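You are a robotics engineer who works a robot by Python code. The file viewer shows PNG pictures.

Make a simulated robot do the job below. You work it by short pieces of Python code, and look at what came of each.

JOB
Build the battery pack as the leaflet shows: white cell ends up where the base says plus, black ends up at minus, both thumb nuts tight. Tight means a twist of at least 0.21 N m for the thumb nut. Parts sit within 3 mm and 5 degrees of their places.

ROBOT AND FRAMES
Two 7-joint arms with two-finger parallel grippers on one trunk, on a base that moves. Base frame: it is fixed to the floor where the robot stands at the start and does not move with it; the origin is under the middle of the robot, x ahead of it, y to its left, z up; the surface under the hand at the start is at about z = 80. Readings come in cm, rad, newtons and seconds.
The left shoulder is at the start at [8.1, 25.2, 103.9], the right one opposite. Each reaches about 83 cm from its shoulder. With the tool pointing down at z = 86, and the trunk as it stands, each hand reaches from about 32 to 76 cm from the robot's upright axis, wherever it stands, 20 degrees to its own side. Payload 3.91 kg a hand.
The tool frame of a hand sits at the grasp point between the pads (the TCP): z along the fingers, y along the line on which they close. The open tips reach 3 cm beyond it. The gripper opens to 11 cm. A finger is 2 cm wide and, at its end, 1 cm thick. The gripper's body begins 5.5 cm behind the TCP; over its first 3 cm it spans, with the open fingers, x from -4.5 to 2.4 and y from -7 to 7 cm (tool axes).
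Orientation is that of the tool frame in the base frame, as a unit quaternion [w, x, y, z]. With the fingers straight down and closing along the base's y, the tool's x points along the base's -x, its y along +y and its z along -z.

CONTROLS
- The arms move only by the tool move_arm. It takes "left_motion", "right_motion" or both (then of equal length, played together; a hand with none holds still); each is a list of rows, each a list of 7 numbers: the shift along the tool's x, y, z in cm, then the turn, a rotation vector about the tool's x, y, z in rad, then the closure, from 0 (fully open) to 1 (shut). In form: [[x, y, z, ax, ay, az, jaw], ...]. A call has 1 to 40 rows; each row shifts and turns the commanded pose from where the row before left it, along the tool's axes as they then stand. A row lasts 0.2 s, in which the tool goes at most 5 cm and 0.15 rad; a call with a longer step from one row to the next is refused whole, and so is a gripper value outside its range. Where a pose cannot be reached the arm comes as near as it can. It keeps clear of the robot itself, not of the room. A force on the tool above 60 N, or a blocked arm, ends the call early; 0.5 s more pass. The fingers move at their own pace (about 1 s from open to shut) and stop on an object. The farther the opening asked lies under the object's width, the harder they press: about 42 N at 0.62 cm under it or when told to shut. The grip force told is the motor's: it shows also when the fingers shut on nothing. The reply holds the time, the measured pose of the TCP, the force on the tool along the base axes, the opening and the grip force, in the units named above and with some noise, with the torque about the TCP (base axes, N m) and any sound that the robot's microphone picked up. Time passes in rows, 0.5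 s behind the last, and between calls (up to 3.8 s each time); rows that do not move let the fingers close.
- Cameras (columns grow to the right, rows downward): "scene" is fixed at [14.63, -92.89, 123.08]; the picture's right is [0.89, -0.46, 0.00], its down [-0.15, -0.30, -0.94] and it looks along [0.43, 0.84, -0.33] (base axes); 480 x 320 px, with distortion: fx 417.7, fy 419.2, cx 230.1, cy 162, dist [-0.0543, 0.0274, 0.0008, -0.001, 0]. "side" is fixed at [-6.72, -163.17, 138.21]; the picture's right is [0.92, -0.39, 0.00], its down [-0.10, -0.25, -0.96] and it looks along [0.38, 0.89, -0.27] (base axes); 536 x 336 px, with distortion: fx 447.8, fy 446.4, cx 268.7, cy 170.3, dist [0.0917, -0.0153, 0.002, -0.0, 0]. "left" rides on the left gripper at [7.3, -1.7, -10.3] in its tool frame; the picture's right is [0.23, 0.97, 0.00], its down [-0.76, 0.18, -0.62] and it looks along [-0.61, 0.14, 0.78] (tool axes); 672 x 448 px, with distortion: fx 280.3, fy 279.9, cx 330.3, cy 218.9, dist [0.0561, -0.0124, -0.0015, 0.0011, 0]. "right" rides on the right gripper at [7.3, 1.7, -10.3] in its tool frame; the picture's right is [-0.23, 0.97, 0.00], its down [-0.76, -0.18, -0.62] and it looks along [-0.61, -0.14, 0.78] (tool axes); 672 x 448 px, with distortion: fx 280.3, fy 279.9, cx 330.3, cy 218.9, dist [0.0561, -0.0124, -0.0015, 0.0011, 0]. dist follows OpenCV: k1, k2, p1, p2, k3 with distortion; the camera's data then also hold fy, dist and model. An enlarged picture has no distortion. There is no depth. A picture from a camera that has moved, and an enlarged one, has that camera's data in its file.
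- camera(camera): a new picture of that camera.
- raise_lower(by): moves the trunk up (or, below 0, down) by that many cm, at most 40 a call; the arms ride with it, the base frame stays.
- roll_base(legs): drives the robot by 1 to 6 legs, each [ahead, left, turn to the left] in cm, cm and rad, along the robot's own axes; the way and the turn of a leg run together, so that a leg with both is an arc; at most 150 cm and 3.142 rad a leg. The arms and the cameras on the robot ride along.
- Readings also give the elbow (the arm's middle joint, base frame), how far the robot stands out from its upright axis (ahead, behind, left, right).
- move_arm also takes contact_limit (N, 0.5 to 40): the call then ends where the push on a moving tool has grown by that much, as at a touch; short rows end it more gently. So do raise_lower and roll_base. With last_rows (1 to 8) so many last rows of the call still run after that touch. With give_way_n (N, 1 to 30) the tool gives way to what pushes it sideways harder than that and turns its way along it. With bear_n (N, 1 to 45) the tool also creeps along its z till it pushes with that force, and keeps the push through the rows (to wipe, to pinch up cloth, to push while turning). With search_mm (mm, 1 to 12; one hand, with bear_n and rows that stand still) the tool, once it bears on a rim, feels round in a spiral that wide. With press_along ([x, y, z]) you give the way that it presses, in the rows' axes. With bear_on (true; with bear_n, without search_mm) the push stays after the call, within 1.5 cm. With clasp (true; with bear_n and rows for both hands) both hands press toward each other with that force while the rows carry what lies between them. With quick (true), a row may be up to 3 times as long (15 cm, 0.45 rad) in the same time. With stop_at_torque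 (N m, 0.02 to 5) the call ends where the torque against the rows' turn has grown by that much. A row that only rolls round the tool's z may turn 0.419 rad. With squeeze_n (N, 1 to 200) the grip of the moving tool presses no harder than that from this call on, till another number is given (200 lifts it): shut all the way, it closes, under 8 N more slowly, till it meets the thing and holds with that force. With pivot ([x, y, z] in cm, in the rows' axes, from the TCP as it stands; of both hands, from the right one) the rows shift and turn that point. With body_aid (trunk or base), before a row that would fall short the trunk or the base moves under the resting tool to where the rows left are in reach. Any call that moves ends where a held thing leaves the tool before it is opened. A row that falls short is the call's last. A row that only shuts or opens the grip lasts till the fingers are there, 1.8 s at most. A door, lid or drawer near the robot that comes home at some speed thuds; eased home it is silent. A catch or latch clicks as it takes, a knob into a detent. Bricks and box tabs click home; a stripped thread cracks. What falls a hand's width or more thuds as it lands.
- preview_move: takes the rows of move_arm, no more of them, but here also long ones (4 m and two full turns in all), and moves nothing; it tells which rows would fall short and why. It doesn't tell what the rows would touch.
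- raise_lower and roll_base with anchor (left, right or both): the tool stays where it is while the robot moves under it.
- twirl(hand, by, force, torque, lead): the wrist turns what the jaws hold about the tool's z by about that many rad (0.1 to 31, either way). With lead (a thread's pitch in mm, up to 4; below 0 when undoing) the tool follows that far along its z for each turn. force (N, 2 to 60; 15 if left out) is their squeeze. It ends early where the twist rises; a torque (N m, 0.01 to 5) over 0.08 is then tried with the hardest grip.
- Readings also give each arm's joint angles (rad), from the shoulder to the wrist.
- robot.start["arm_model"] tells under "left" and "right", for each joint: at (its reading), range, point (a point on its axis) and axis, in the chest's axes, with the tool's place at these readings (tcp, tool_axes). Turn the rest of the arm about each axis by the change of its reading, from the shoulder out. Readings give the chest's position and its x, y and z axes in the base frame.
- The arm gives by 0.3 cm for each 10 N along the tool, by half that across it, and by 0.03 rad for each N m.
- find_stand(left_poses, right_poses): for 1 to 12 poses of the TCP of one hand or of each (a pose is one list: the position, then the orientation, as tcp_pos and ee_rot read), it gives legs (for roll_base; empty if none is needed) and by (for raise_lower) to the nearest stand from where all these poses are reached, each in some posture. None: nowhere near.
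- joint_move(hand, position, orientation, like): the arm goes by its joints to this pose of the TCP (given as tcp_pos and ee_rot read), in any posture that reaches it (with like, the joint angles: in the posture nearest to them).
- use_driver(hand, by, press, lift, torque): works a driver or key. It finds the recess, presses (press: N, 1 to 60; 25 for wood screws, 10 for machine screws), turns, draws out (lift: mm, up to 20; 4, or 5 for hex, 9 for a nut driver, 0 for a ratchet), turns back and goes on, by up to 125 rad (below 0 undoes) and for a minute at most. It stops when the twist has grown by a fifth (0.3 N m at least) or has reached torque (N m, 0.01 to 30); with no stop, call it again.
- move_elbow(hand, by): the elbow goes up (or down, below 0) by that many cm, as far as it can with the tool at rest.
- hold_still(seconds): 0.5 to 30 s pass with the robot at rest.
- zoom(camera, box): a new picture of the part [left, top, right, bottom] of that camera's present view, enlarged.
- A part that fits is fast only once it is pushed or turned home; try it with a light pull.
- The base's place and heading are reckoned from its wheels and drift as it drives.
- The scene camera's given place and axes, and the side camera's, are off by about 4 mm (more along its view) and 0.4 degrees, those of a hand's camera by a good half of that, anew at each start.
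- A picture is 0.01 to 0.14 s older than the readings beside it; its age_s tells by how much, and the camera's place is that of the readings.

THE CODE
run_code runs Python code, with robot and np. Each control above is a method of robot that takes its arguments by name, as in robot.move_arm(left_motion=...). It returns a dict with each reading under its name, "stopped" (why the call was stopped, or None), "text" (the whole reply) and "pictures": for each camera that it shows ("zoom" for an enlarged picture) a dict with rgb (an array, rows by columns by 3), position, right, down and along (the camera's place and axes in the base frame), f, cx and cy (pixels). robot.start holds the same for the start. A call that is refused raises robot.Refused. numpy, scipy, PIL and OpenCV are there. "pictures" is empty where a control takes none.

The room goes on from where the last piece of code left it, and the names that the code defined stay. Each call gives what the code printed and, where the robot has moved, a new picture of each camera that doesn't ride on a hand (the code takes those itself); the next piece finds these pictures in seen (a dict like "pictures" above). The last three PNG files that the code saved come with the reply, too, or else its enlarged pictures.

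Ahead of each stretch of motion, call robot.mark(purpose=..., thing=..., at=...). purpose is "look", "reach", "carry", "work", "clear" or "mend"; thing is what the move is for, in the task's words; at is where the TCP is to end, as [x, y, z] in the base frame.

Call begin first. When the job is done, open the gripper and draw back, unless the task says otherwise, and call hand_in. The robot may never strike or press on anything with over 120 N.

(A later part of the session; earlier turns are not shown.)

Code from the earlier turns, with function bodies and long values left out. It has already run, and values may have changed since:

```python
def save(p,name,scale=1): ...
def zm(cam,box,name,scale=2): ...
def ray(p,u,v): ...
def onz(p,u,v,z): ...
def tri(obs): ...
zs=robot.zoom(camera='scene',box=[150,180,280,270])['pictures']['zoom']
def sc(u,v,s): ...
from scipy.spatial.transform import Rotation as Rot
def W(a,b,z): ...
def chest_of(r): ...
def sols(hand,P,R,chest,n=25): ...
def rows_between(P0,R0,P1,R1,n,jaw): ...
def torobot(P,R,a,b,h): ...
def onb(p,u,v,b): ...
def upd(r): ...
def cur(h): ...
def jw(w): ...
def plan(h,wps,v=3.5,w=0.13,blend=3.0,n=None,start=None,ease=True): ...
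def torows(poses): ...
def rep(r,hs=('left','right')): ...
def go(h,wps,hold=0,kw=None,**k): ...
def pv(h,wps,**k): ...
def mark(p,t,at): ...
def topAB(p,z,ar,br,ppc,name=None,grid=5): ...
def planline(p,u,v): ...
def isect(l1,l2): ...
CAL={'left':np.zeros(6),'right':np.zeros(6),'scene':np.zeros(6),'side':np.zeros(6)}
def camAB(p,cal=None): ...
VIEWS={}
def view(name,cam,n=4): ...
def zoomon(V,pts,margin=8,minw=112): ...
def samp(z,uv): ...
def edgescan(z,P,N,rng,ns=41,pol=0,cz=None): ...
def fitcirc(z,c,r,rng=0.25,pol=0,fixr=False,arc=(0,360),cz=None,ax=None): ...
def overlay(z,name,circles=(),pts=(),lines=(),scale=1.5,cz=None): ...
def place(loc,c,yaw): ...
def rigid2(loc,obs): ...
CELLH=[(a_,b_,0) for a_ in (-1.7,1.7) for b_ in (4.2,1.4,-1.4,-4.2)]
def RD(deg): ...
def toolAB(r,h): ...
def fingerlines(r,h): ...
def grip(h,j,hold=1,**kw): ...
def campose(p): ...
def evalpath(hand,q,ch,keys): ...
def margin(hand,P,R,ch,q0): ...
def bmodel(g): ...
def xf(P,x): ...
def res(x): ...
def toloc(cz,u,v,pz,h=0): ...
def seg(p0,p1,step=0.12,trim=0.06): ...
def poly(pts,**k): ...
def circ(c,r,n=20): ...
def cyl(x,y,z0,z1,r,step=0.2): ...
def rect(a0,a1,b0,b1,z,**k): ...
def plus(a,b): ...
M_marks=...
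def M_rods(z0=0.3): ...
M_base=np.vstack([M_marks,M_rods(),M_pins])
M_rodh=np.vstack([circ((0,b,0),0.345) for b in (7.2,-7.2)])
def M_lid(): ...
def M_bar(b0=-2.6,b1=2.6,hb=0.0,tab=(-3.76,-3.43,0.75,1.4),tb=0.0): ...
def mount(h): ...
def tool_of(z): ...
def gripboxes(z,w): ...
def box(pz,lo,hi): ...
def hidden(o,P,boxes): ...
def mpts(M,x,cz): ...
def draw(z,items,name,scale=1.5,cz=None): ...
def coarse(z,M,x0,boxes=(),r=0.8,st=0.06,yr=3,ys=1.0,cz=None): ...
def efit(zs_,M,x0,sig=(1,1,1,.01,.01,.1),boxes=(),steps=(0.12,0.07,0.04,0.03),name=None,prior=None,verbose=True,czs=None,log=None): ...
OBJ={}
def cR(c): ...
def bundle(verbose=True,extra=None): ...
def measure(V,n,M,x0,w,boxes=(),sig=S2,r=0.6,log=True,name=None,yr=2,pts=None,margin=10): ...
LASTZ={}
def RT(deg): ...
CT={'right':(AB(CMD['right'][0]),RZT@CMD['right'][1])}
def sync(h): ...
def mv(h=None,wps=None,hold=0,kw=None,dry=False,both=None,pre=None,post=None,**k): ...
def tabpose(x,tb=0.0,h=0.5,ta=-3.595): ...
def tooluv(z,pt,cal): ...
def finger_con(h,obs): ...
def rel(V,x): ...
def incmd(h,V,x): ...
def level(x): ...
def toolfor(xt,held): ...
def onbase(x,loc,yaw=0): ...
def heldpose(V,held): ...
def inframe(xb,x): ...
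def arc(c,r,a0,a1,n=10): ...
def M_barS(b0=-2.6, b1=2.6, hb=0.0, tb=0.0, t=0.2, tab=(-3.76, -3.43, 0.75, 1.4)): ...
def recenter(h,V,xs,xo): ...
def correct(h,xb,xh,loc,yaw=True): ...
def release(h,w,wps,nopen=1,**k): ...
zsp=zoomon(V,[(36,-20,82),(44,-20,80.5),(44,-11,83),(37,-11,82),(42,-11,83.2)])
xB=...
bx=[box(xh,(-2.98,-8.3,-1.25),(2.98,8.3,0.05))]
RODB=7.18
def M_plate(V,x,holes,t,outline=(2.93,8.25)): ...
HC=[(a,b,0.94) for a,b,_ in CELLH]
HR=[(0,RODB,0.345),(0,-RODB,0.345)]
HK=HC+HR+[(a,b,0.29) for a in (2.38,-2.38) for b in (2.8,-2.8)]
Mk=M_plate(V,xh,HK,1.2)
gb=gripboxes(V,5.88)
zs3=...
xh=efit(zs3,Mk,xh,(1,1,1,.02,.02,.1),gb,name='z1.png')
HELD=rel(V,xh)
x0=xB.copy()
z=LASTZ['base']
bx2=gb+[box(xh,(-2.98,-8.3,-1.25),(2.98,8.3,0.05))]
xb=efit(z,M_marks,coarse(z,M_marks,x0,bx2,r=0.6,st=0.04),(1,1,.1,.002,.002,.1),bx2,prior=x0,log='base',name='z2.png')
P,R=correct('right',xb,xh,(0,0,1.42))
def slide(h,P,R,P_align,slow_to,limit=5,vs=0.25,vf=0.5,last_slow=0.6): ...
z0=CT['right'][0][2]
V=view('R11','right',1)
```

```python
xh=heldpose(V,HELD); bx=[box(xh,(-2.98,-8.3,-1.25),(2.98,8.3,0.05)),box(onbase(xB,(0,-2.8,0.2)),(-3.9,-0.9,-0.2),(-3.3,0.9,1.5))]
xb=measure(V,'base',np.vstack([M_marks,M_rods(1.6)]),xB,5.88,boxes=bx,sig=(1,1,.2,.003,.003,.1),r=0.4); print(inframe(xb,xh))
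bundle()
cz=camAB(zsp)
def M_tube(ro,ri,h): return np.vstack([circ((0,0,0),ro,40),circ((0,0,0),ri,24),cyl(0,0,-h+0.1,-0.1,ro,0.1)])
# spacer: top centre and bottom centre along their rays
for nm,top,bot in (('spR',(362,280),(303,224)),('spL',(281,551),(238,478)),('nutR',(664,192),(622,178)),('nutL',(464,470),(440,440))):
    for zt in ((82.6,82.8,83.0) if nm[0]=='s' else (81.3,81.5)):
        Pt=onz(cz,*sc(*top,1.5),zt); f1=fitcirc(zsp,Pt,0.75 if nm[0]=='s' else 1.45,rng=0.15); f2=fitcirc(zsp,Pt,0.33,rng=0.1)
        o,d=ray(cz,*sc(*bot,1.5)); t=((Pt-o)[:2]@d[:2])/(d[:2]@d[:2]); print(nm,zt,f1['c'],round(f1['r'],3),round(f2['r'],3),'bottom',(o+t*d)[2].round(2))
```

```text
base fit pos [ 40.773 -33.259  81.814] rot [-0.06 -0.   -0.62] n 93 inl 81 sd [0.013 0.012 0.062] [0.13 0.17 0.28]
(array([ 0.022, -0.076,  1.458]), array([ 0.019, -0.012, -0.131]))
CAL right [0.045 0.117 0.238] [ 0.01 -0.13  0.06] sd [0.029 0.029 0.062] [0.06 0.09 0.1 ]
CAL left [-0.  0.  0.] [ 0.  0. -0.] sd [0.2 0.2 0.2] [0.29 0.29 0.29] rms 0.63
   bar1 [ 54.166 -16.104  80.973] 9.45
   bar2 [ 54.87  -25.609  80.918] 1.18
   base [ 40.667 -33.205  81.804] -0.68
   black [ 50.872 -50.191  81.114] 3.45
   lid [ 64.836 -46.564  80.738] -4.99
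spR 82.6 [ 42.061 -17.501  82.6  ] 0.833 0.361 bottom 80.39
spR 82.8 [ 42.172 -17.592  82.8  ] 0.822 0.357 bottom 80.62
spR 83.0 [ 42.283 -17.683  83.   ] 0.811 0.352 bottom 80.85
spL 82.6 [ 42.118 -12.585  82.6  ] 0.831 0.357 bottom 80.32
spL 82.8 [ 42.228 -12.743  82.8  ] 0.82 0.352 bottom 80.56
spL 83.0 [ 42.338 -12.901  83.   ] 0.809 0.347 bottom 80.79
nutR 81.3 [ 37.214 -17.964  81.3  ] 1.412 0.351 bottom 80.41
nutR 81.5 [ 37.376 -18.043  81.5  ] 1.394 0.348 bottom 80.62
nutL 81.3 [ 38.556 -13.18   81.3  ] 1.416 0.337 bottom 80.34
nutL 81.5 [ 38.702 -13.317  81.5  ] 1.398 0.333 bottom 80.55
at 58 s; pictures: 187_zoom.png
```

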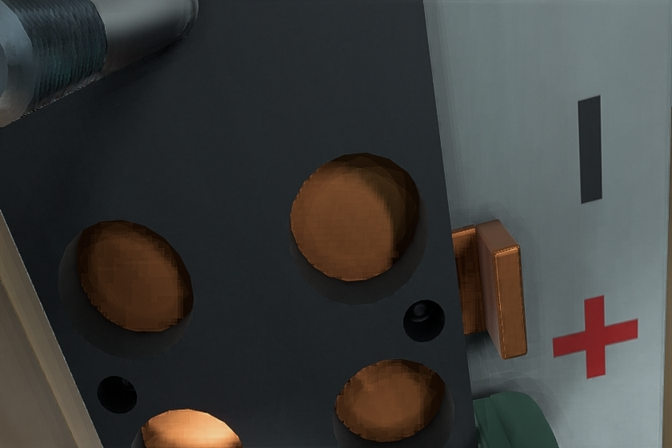

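```python
P0=CT['right'][0]; SPR=np.array([42.08,-17.52,82.62]); SPL=np.array([42.14,-12.62,82.62])
mark('clear','black cell holder',W(*(P0+[0,0,4])))
r=release('right',7.0,[(P0+[0,0,4],None,None)],v=2.0)
mark('reach','spacer',W(*(SPR+[0,0,1.9])))
r=mv('right',[((41.0,-24,90),RT(90),None),(np.r_[SPR[:2],89.5],None,jw(3.2)),(np.r_[SPR[:2],87],None,None)],v=2.8,blend=2)
V=view('R12','right',1); print(tool_of(V)[0],CT['right'][0]); save(V,'z3.png',1.5)
def M_sp(ro=0.825,ri=0.355,h=2.2): return M_tube(ro,ri,h)
x=measure(V,'spR',M_sp(),np.r_[SPR,0,0,0],3.2,sig=(1,1,.3,.003,.003,.001),yr=0,name='z1.png',log=False)
z2=LASTZ['spR']; 
f1=fitcirc(z2,x[:3],0.825,rng=0.1); f0=fitcirc(zsp,SPR,0.825,rng=0.15)
print(f1,tri([(camAB(z2),*f1['uv']),(camAB(zsp),*f0['uv'])]))
xc=incmd('right',V,x); print(xc[:3]-CT['right'][0])
zm('scene',[170,185,270,252],'z2.png')
```

```text
t=58.9 stopped=None
 right ab=[ 40.567 -33.443  89.14 ] yaw=88.93 tilt(a,b)=[-0.16  0.02] F=[0.2 0.5 0.2] M=[-0.03 -0.02  0.03] open=6.95 grip=0.1 elbow=[ 39.3 -64.2 110.7] q=[ 2.42  0.59 -1.68  2.22  1.76 -1.47  0.07] 
 right joints allow a turn about the tool's z of: [3.142, -2.967]
t=61.4 stopped=None
 right ab=[ 41.956 -17.599  86.92 ] yaw=89.91 tilt(a,b)=[-0.11 -0.23] F=[-0.4 -0.3 -0.2] M=[ 0.01  0.03 -0.01] open=3.29 grip=0.1 elbow=[ 43.5 -47.9 110.2] q=[ 2.37  0.09 -1.7   1.82  1.75 -1.42  0.14] 
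 right joints allow a turn about the tool's z of: [2.967, -3.142]
[ 42.143 -17.51   86.885] [ 42.08 -17.52  87.  ]
 fit pos [ 42.258 -17.525  82.345] rot [-0.01 -0.01  0.  ] n 104 inl 96 sd [0.012 0.039 0.08 ] [0.17 0.16 0.06]
{'c': array([ 42.259, -17.523,  82.345]), 'r': np.float64(0.8198604433991652), 'inl': np.float64(0.9444444444444444), 'uv': array([318.44 , 223.803])} (array([ 42.202, -17.676,  82.823]), [0.067, 0.067])
[ 0.12 -0.   -4.54]
at 61 s; pictures: scene, side, z3.png, z1.png, z2.png
```

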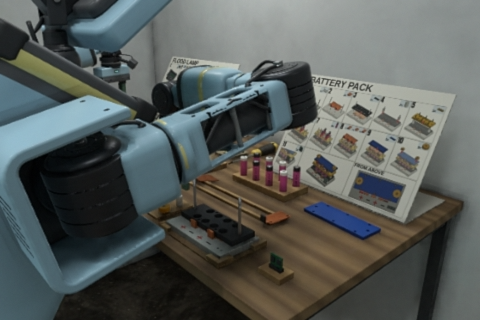

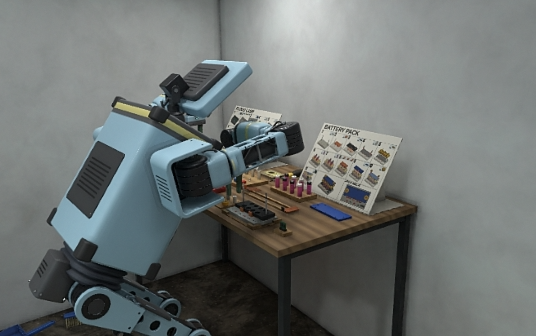

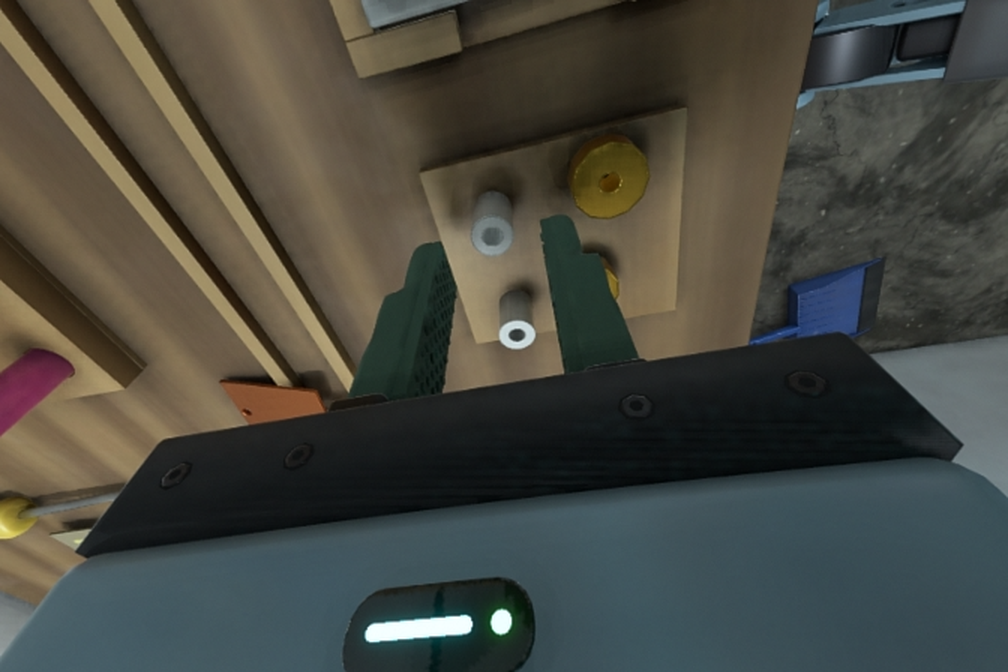

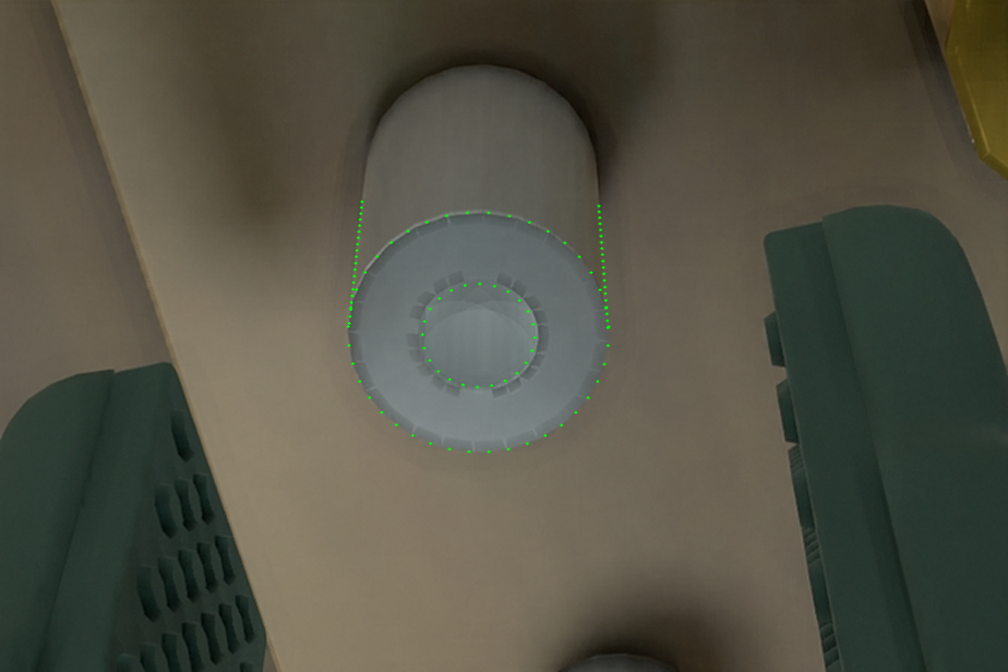

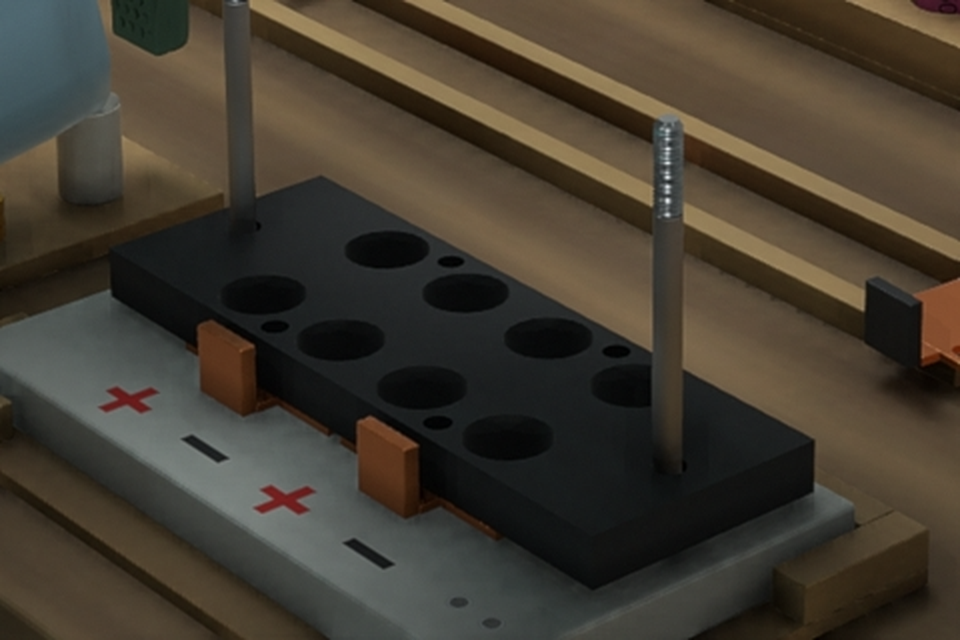

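```python
def regfixed(z,M,x0,xo,boxes=()):
    """correct a fixed camera so that the base seen in z lies at xo"""
    x=efit(z,M,coarse(z,M,x0,boxes,r=0.5,st=0.05),(2,2,2,.02,.02,.1),boxes,prior=x0,steps=(0.1,0.06,0.04)); cz=camAB(z); A=Rot.from_rotvec(xo[3:]).as_matrix()@Rot.from_rotvec(x[3:]).as_matrix().T
    pos=xo[:3]+A@(cz['position']-x[:3]); R=A@cR(cz); c0=camAB(z,np.zeros(6)); R0=cR(c0)
    CAL[z['cam']]=np.r_[R0.T@(pos-c0['position']),Rot.from_matrix(R0.T@R).as_rotvec()]; print(CAL[z['cam']])
xo=OBJ['base'].copy(); xo[0]-=0.05
regfixed(zs,M_base,np.array([39.878,-34.28,82.674,-0.007,-0.006,-0.001]),xo)
cz=camAB(zs)
def height_at(cz,uv,ab):
    o,d=ray(cz,*uv); t=((np.array(ab)-o[:2])@d[:2])/(d[:2]@d[:2]); return o+t*d
print('spR top',height_at(cz,sc(224,111,2),(42.2,-17.6)),'bottom',height_at(cz,sc(226,177,2),(42.2,-17.6)))
print('spL top',height_at(cz,sc(145,67.5,2),(42.2,-12.7)),'bottom',height_at(cz,sc(148,132,2),(42.2,-12.7)))
print('nutR top',height_at(cz,sc(117,183,2),(37.3,-18.0)),'nutL',height_at(cz,sc(75,128,2),(38.6,-13.2)))
draw(zs,[(M_base,xo,()),(np.vstack([M_tube(0.81,0.35,2.3),circ((0,0,-2.3),0.81,40)]),np.r_[42.2,-17.6,82.7,0,0,0],()),(np.vstack([M_tube(1.42,0.35,1.0),circ((0,0,-1.0),1.42,40)]),np.r_[37.3,-18,81.4,0,0,0],())],'z1.png',scale=2.5)
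```

```text
fit pos [ 40.062 -33.982  82.437] rot [-0.24  0.29  0.06] n 351 inl 233 sd [0.066 0.088 0.063] [0.1  0.13 0.07]
[-1.103  0.843  0.994  0.007  0.013  0.003]
spR top [ 42.317 -17.677  83.036] bottom [ 42.296 -17.663  80.677]
spL top [ 42.413 -12.832  83.004] bottom [ 42.404 -12.827  80.627]
nutR top [ 37.781 -18.29   82.058] nutL [ 39.169 -13.533  81.952]
at 61 s; pictures: z1.png
```

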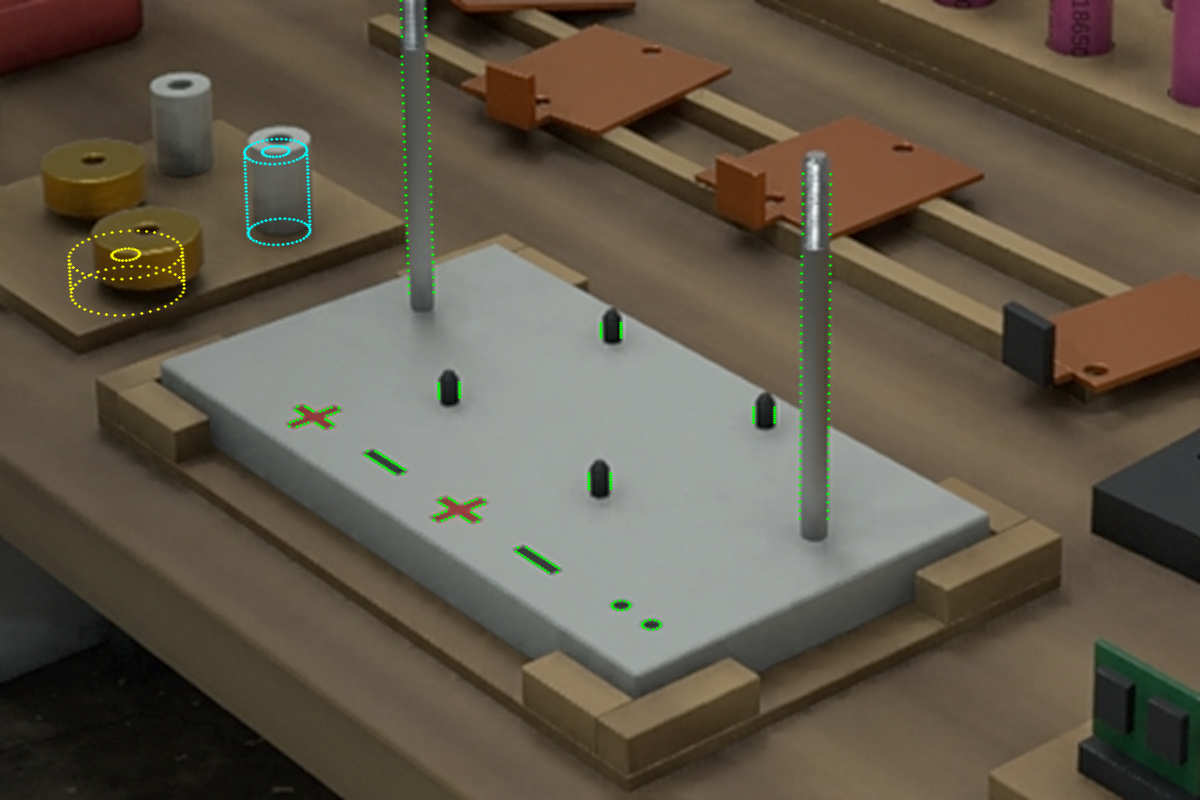

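```python
cs=camAB(zs); c6=camAB(zsp); c12=camAB(VIEWS['R12'])
T3={'spR':[(cs,*sc(224,111,2)),(c6,*sc(362,280,1.5)),(camAB(z2),*f1['uv'])],
'spL':[(cs,*sc(145,67.5,2)),(c6,*sc(281,551,1.5)),(c12,*sc(517,334,1.5))],
'nutR':[(cs,*sc(117,183,2)),(c6,*sc(664,192,1.5)),(c12,*sc(609,182,1.5))],
'nutL':[(cs,*sc(75,128,2)),(c6,*sc(464,470,1.5))]}
PT={}
for k,o in T3.items():
    X,e=tri(o); PT[k]=X; f_=fitcirc(zsp,onz(c6,o[1][1],o[1][2],X[2]-0.08),0.8 if k[0]=='s' else 1.36,rng=0.15); print(k,X,e,f_['r'])
print('tray corner',tri([(cs,*sc(325,178,2)),(c6,*sc(158,91,1.5))]))
zN=zoomon(VIEWS['R12'],[PT['nutR']+[2,2,-1],PT['nutR']+[-2,-2,-1]]); save(zN,'z1.png',1.5)
zd2=zm('side',[215,185,260,213],'z2.png')
```

```text
spR [ 42.243 -17.774  83.04 ] [0.045, 0.07, 0.096] 0.8128266400648396
spL [ 42.292 -13.043  83.032] [0.068, 0.086, 0.134] 0.8113377378816004
nutR [ 37.78  -18.354  82.049] [0.045, 0.055, 0.085] 1.3522598357191578
nutL [ 39.069 -13.707  82.039] [0.001, 0.001] 1.35750187058424
tray corner (array([ 44.753, -19.8  ,  80.645]), [0.004, 0.004])
at 61 s; pictures: z1.png, z2.png
```

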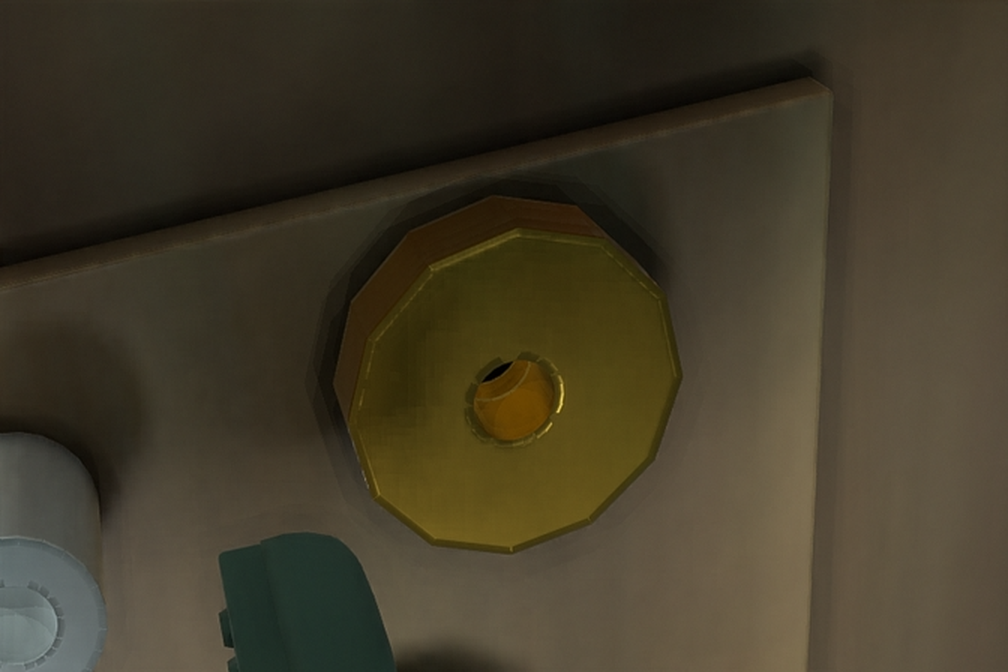

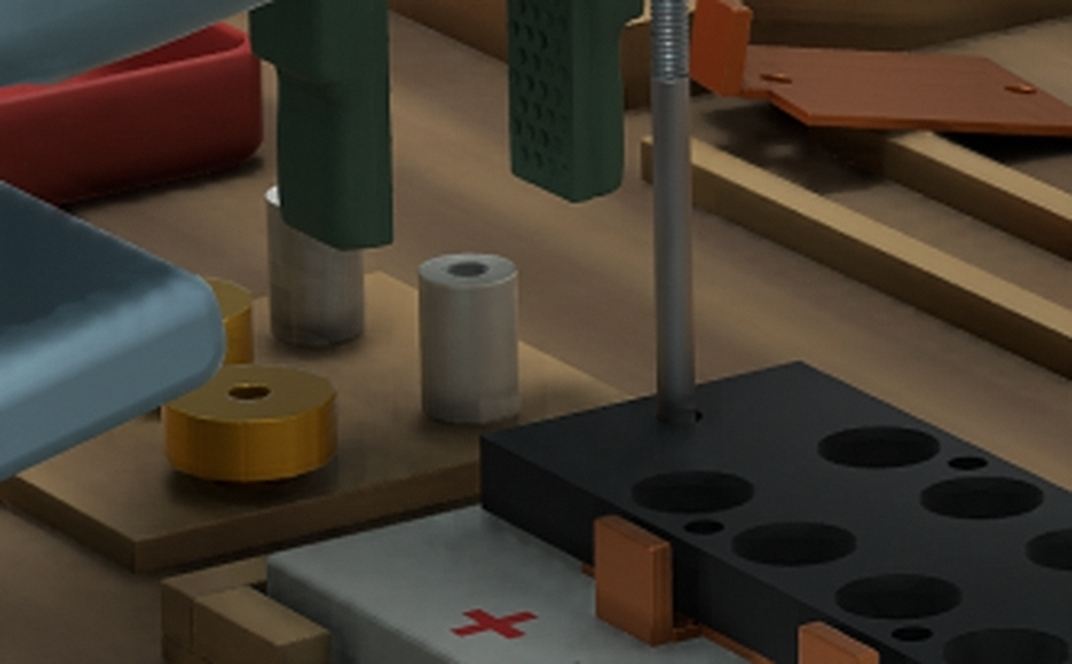

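```python
V=VIEWS['R12']; Pt=tool_of(V)[0]; S=onz(camAB(z2),*f1['uv'],82.8); P=CT['right'][0]+(S+[0,0,3-1.4]-Pt); print(P-CT['right'][0])
mark('reach','spacer',W(*P))
r=mv('right',[(P+[0,0,1.6],None,None),(P,None,None)],v=1.0,hold=1,post=1.0,blend=0.5)
V=view('R13','right',1)
def spfit(V,HELD,name=None,r=0.3,ro=0.8):
    M=np.vstack([circ((0,0,0),ro,40),circ((0,0,0),0.35,24),arc((0,0,-2.4),ro,200,340,20)])
    x=measure(V,'held',M,heldpose(V,HELD),V['state'][V['cam']+'_opening']+0.3,sig=(1,1,.5,.02,.02,.001),yr=0,r=r,log=False,name=name); return x
HELD=(np.array([0,0,1.6]),RT(90).T)
if 1.3<r['right_opening']<1.8:
    xB=OBJ['base']; P0=CT['right'][0]
    P,R=toolfor(onbase(xB,(0,-RODB,8.84+0.45+2.4)),HELD); P+=[0,-0.15,0]; print(P)
    wp=[(np.r_[P0[:2],91],None,None),((42.5,-22,P[2]+1.2),R,None),(P+[0,0,1.2],None,None),(P,None,None)]
    mark('carry','spacer',W(P[0],P[1],87.2))
    r=mv('right',wp,v=3.2,blend=2.5)
    V=view('R14','right',1); print(tool_of(V)[0],CT['right'][0]); save(V,'z3.png',1.5)
    xh=spfit(V,HELD,'z1.png'); print(rel(V,xh)[0])
    zs4=zm('scene',[205,165,275,212],'z2.png')
```

```text
[ 0.06  -0.229 -2.485]
t=63.1 stopped=None
 right ab=[ 42.157 -17.841  84.51 ] yaw=89.91 tilt(a,b)=[-0.11 -0.23] F=[-0.8  0.2 -0.1] M=[ 0.02 -0.01  0.02] open=1.48 grip=41.7 elbow=[ 44.  -48.  108.7] q=[ 2.33  0.09 -1.74  1.82  1.7  -1.39  0.15] 
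 right joints allow a turn about the tool's z of: [2.967, -3.142]
[ 40.582 -40.534  95.094]
t=65.9 stopped=None
 right ab=[ 40.606 -40.564  95.08 ] yaw=89.34 tilt(a,b)=[-0.09 -0.07] F=[ 0.4 -0.2 -0.8] M=[ 0.04 -0.02 -0.01] open=1.48 grip=41.6 elbow=[ 34.4 -70.7 111.8] q=[ 2.49  0.83 -1.56  2.27  1.9  -1.62 -0.1 ] 
 right joints allow a turn about the tool's z of: [3.142, -2.967]
[ 40.68  -40.507  95.138] [ 40.582 -40.534  95.094]
 fit pos [ 40.671 -40.518  93.465] rot [ 0.06  0.15 -0.57] n 76 inl 71 sd [0.017 0.048 0.084] [0.44 0.41 0.06]
[0.006 0.01  1.673]
at 66 s; pictures: scene, side, z3.png, z1.png, z2.png
```

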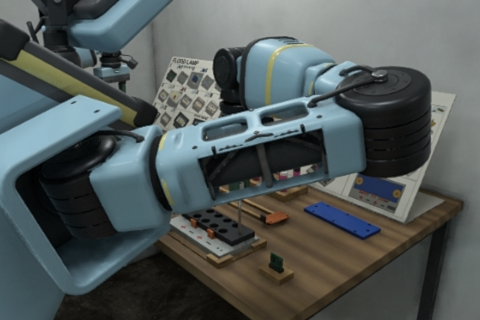

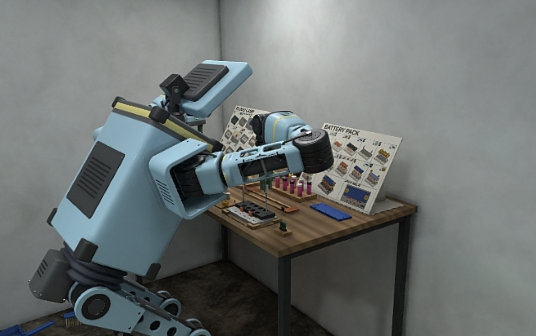

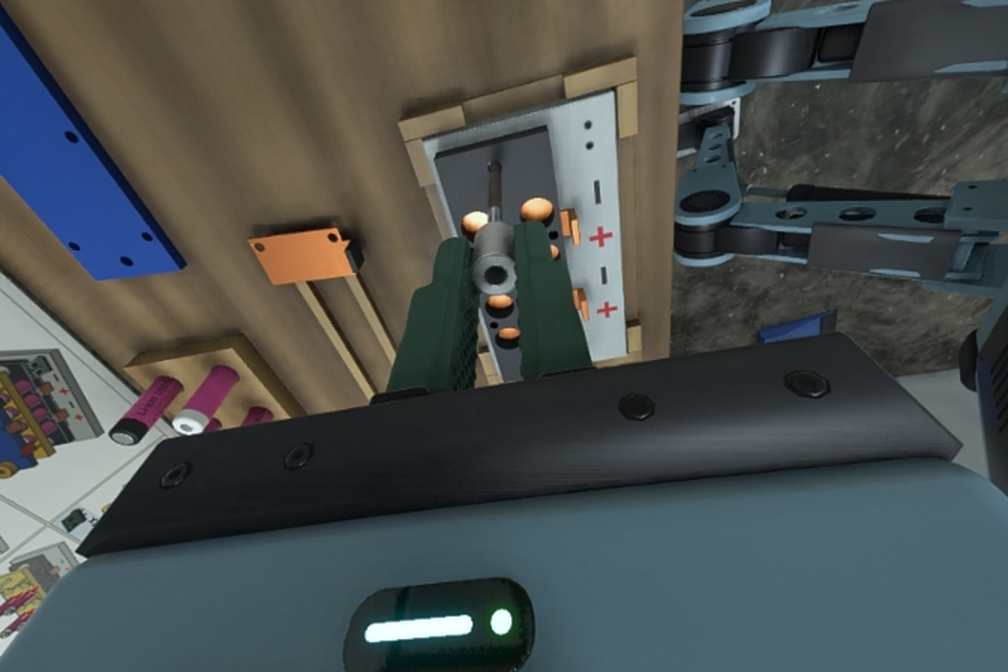

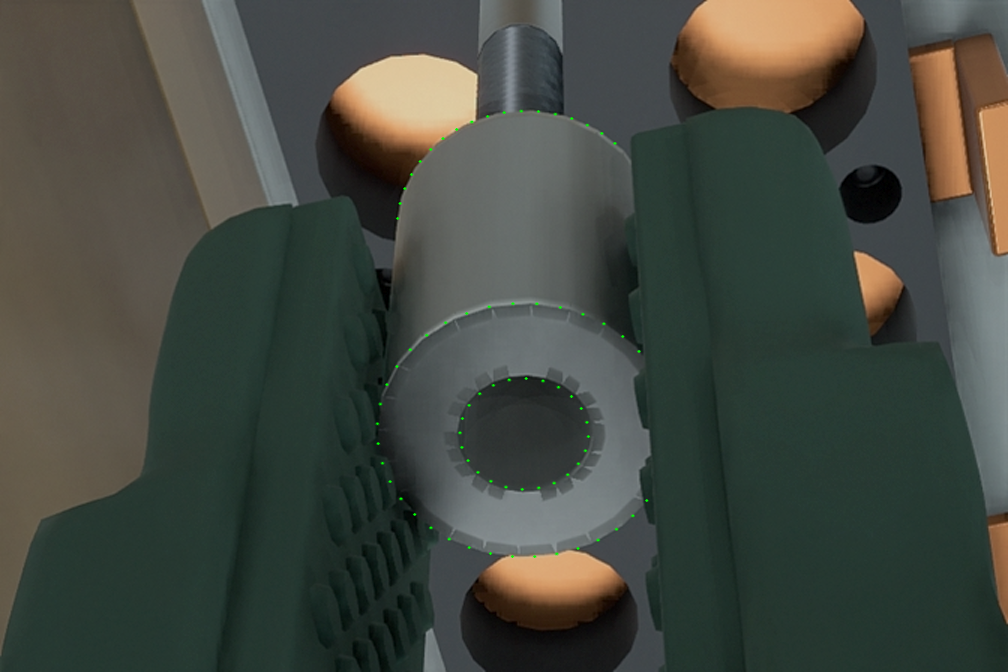

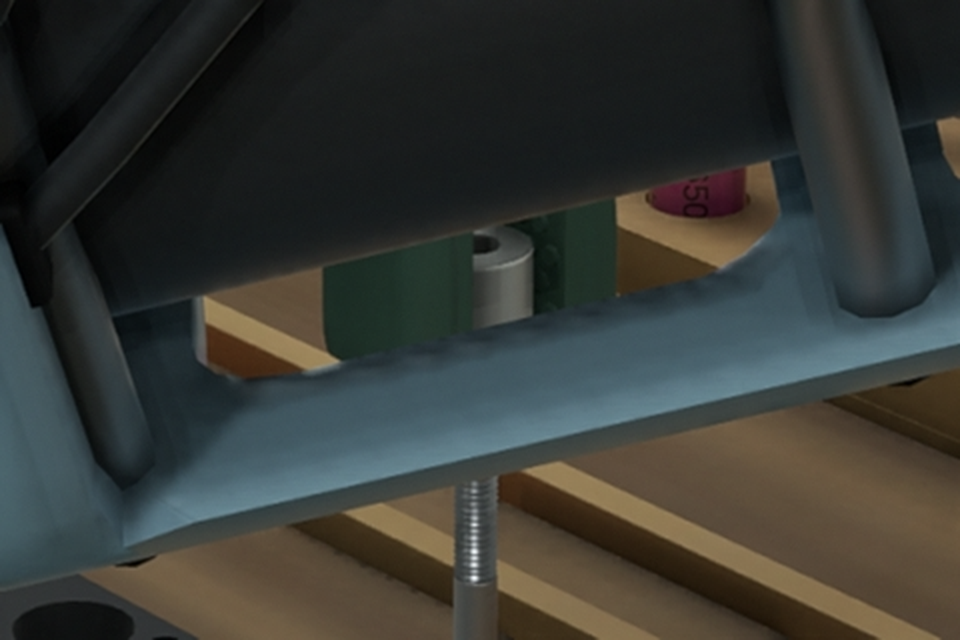

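```python
def stackboxes(xB,top=1.45):
    return [box(xB,(-2.98,-8.3,0.2),(2.98,8.3,top))]+[box(xB,(-3.85,b-0.85,0),(-3.35,b+0.85,1.68)) for b in (2.8,-2.8)]
def basefit(V,w,boxes=(),z0=1.6,name=None,extra=None,top=1.45,rods=True,sz=0.15,r=0.5):
    xB=OBJ['base']; M=np.vstack([M_marks]+([np.vstack([cyl(0,b,z0,6.7,0.3) for b in (RODB,-RODB)])] if rods else [])+([extra] if extra is not None else []))
    return measure(V,'base',M,xB,w,boxes=list(boxes)+stackboxes(xB,top),sig=(1,1,sz,.002,.002,.01),r=r,yr=0,name=name)
xb=basefit(V,1.6,[box(xh,(-.85,-.85,-2.45),(.85,.85,0.05))],name='z1.png')
off=inframe(xb,onbase(xh,(0,0,-2.4)))[0]; print(off,off[:2]-[0,-RODB])
if np.abs(off[:2]-[0,-RODB]).max()<0.4:
    P,R=correct('right',xb,xh,(0,-RODB,1.4+2.4+0.05),yaw=False); print(P-CT['right'][0]); z0=CT['right'][0][2]
    mark('carry','spacer',W(*P))
    r=slide('right',P,R,np.r_[P[:2],z0-0.1],z0-1.0,limit=4)
    zm('scene',[190,185,280,245],'z2.png')
    V=view('R15','right',1); save(V,'z3.png',1.5)
```

```text
base fit pos [ 40.762 -33.423  81.779] rot [-0.05  0.05 -0.56] n 198 inl 170 sd [0.006 0.022 0.038] [0.11 0.1  0.07]
[-0.036 -7.101  9.28 ] [-0.036  0.079]
[ 0.024 -0.081 -7.83 ]
t=70.7 stopped=None
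 right ab=[ 40.773 -40.551  87.3  ] yaw=89.34 tilt(a,b)=[-0.09 -0.07] F=[-0.9 -0.4  0.3] M=[ 0.01 -0.02 -0.04] open=1.48 grip=42.1 elbow=[ 35.1 -70.9 108. ] q=[ 2.35  0.84 -1.68  2.33  1.68 -1.51 -0.08] 
 right joints allow a turn about the tool's z of: [3.142, -2.793]
at 71 s; pictures: scene, side, z1.png, z2.png, z3.png
```

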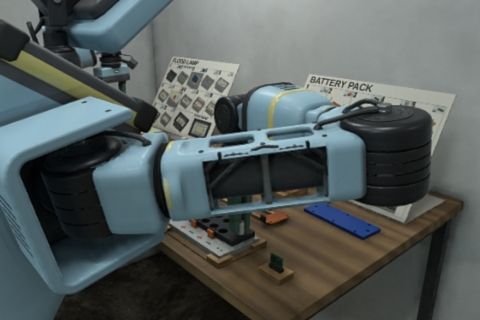

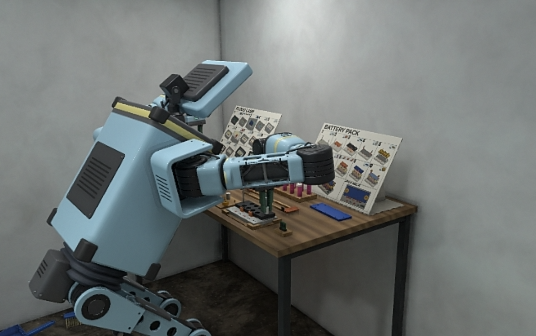

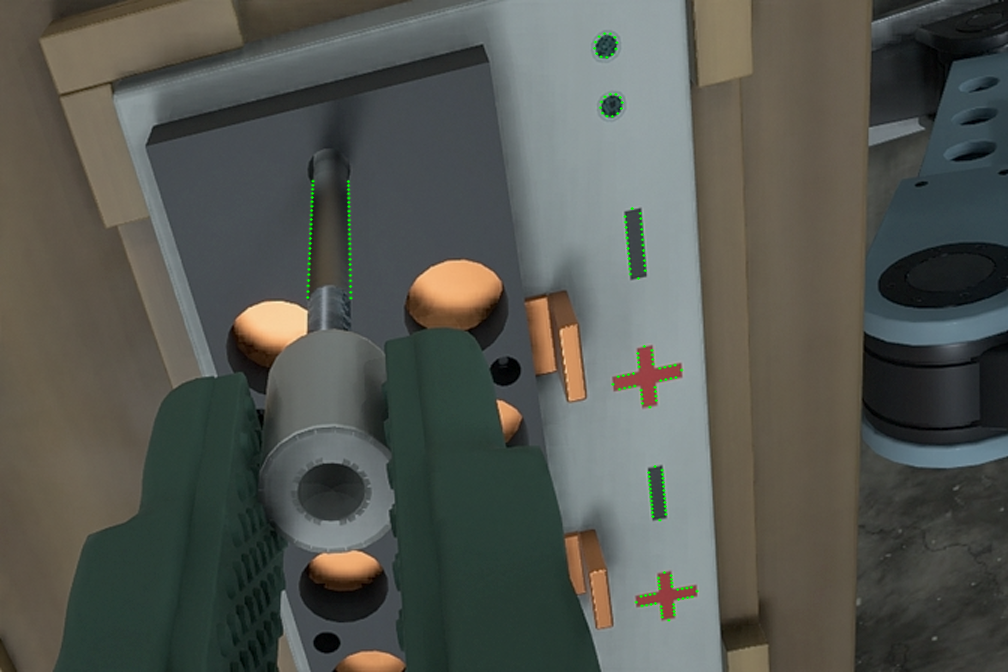

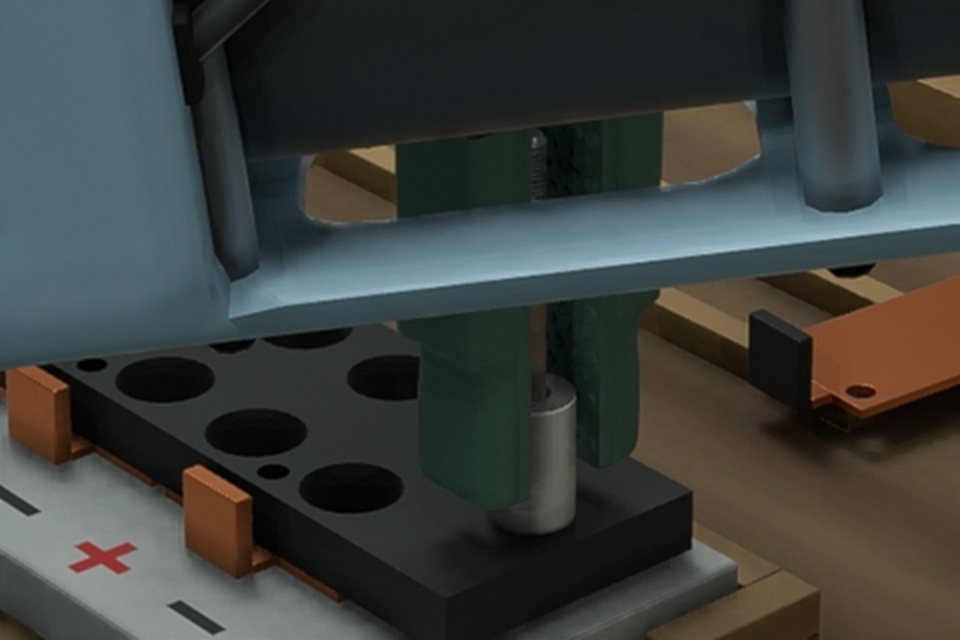

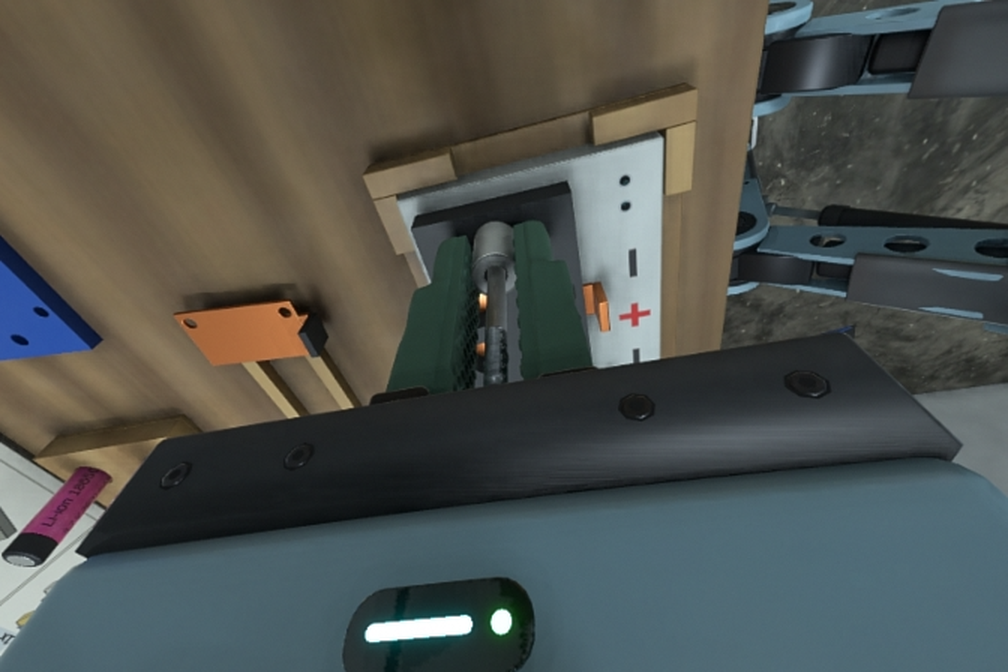

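```python
P0=CT['right'][0]; SPL=np.array([42.2,-12.95,82.9])
mark('clear','spacer',W(*(P0+[0,0,3.5])))
r=release('right',3.6,[(P0+[0,0,3.5],None,None)],v=2.0)
mark('reach','second spacer',W(*(SPL+[0,0,1.6])))
r=mv('right',[((40.7,-22.5,91),RT(90),None),(np.r_[SPL[:2],90],RT(42),jw(3.2)),(np.r_[SPL[:2],87],None,None)],v=3.2,blend=1.5)
V=view('R16','right',1); Pt=tool_of(V)[0]; print(Pt,CT['right'][0]); save(V,'z3.png',1.5)
M=np.vstack([circ((0,0,0),0.8,40),circ((0,0,0),0.35,24),cyl(0,0,-2.3,-0.1,0.8,0.1)])
x=measure(V,'spL',M,np.r_[SPL,0,0,0],3.2,sig=(1,1,.15,.003,.003,.001),yr=0,name='z1.png',log=False); print(x[:3]-Pt)
```

```text
t=72.2 stopped=None
 right ab=[ 40.703 -40.72   90.81 ] yaw=89.34 tilt(a,b)=[-0.09 -0.07] F=[ 0.3 -0.4  0.3] M=[-0.   -0.02 -0.03] open=3.56 grip=0.0 elbow=[ 35.  -71.  109.2] q=[ 2.41  0.84 -1.62  2.31  1.78 -1.56 -0.09] 
 right joints allow a turn about the tool's z of: [3.142, -2.967]
t=75.7 stopped=None
 right ab=[ 42.159 -12.853  86.83 ] yaw=42.03 tilt(a,b)=[ 0.06 -0.22] F=[ 0.2 -0.1  0.3] M=[0.   0.01 0.04] open=3.16 grip=0.1 elbow=[ 42.9 -43.5 111. ] q=[ 2.4  -0.05 -1.72  1.67  1.79 -1.4   0.96] 
 right joints allow a turn about the tool's z of: [2.094, -3.84]
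[ 42.283 -12.773  87.026] [ 42.2  -12.95  87.  ]
 fit pos [ 42.339 -12.804  82.892] rot [-0.02 -0.01 -0.  ] n 106 inl 94 sd [0.031 0.017 0.069] [0.16 0.17 0.06]
[ 0.056 -0.032 -4.134]
at 76 s; pictures: scene, side, z3.png, z1.png
```

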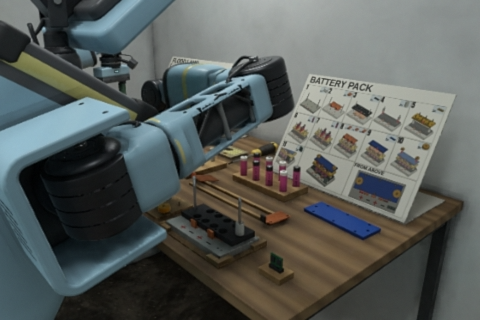

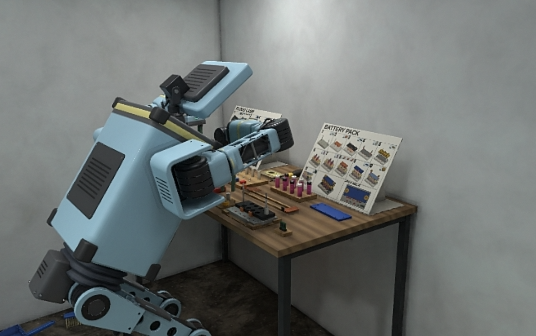

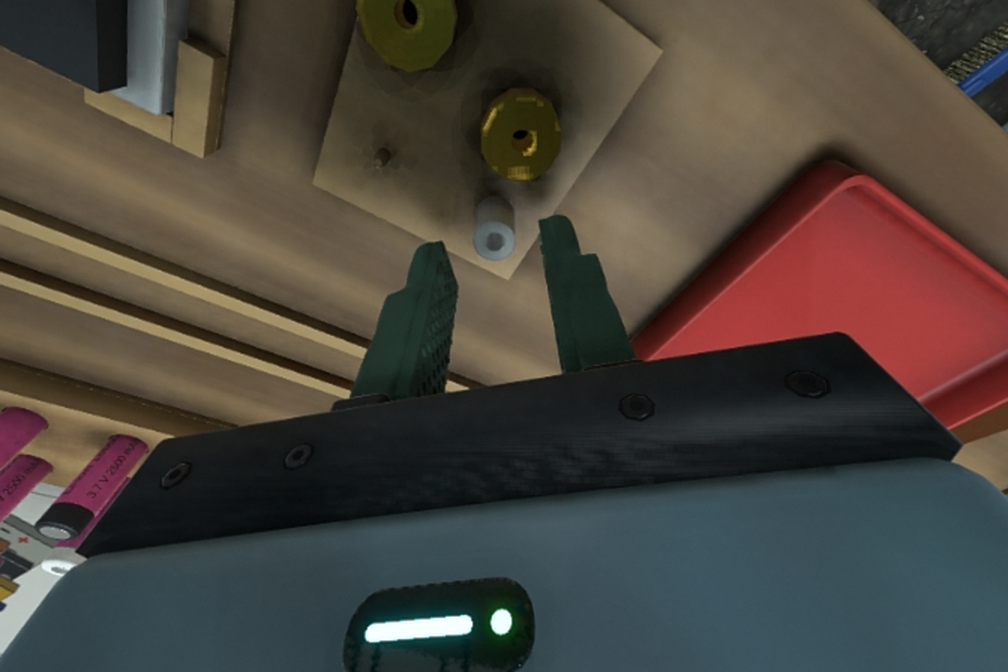

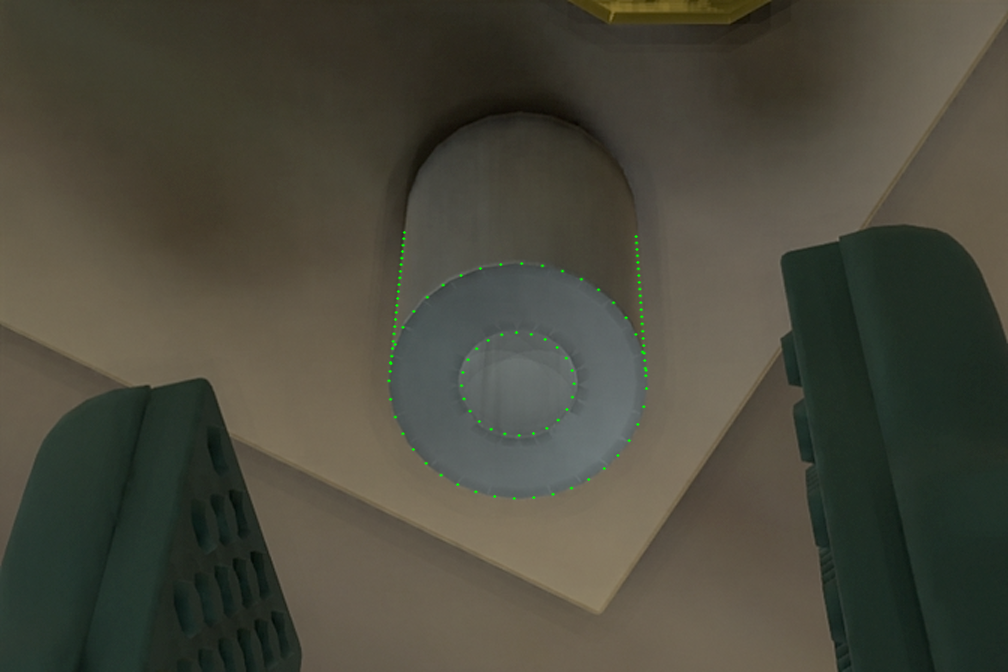

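```python
zN16=zoomon(V,[PT['nutL']+[2,2,-1],PT['nutL']+[-2,-2,-1],PT['nutR']+[1,-1,0]])
P=CT['right'][0]+(x[:3]+[0,0,3-1.35]-Pt)
mark('reach','second spacer',W(*P))
r=mv('right',[(P+[0,0,1.6],None,jw(2.8)),(P,None,None)],v=1.0,hold=1,post=1.0,blend=0.5)
HELD=(np.array([0,0,1.65]),RT(90).T)
if 1.3<r['right_opening']<1.8:
    xB=OBJ['base']; P0=CT['right'][0]
    P,R=toolfor(onbase(xB,(0,RODB,8.84+0.45+2.4)),HELD); P+=[0,-0.2,0]; print(P)
    wp=[(np.r_[P0[:2],90],None,None),((41.3,-21,P[2]+1.2),R,None),(P+[0,0,1.2],None,None),(P,None,None)]
    mark('carry','second spacer',W(P[0],P[1],87.2))
    r=mv('right',wp,v=3.2,blend=2.5)
    V=view('R17','right',1); print(tool_of(V)[0],CT['right'][0]); save(V,'z3.png',1.5)
    xh=spfit(V,HELD,'z1.png'); print(rel(V,xh)[0])
    xb=basefit(V,1.6,[box(xh,(-.85,-.85,-2.45),(.85,.85,0.05))],name='z2.png')
    off=inframe(xb,onbase(xh,(0,0,-2.4)))[0]; print(off,off[:2]-[0,RODB])
```

```text
t=77.1 stopped=None
 right ab=[ 42.356 -12.888  84.51 ] yaw=42.03 tilt(a,b)=[-0.05 -0.25] F=[0.1 0.2 0.6] M=[ 0.01 -0.01 -0.01] open=1.50 grip=41.8 elbow=[ 43.5 -43.3 109.5] q=[ 2.35 -0.06 -1.75  1.67  1.75 -1.37  0.97] 
 right joints allow a turn about the tool's z of: [2.094, -3.84]
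[ 40.752 -26.225  95.144]
t=79.9 stopped=None
 right ab=[ 40.781 -26.246  94.96 ] yaw=89.50 tilt(a,b)=[-0.11 -0.23] F=[-0.7 -0.3  0. ] M=[0.02 0.01 0.04] open=1.50 grip=41.3 elbow=[ 41.5 -57.  112.6] q=[ 2.44  0.36 -1.52  2.04  1.88 -1.59  0.13] 
 right joints allow a turn about the tool's z of: [3.142, -3.142]
[ 40.803 -25.964  95.201] [ 40.752 -26.225  95.144]
 fit pos [ 40.794 -25.967  93.599] rot [ 0.01  0.2  -0.55] n 75 inl 71 sd [0.016 0.047 0.081] [0.43 0.43 0.06]
[0.002 0.01  1.601]
base fit pos [ 40.68 -33.22  81.86] rot [ 0.    0.03 -0.78] n 96 inl 72 sd [0.031 0.016 0.11 ] [0.11 0.11 0.25]
[0.002 7.254 9.339] [0.002 0.074]
at 80 s; pictures: scene, side, z3.png, z1.png, z2.png
```

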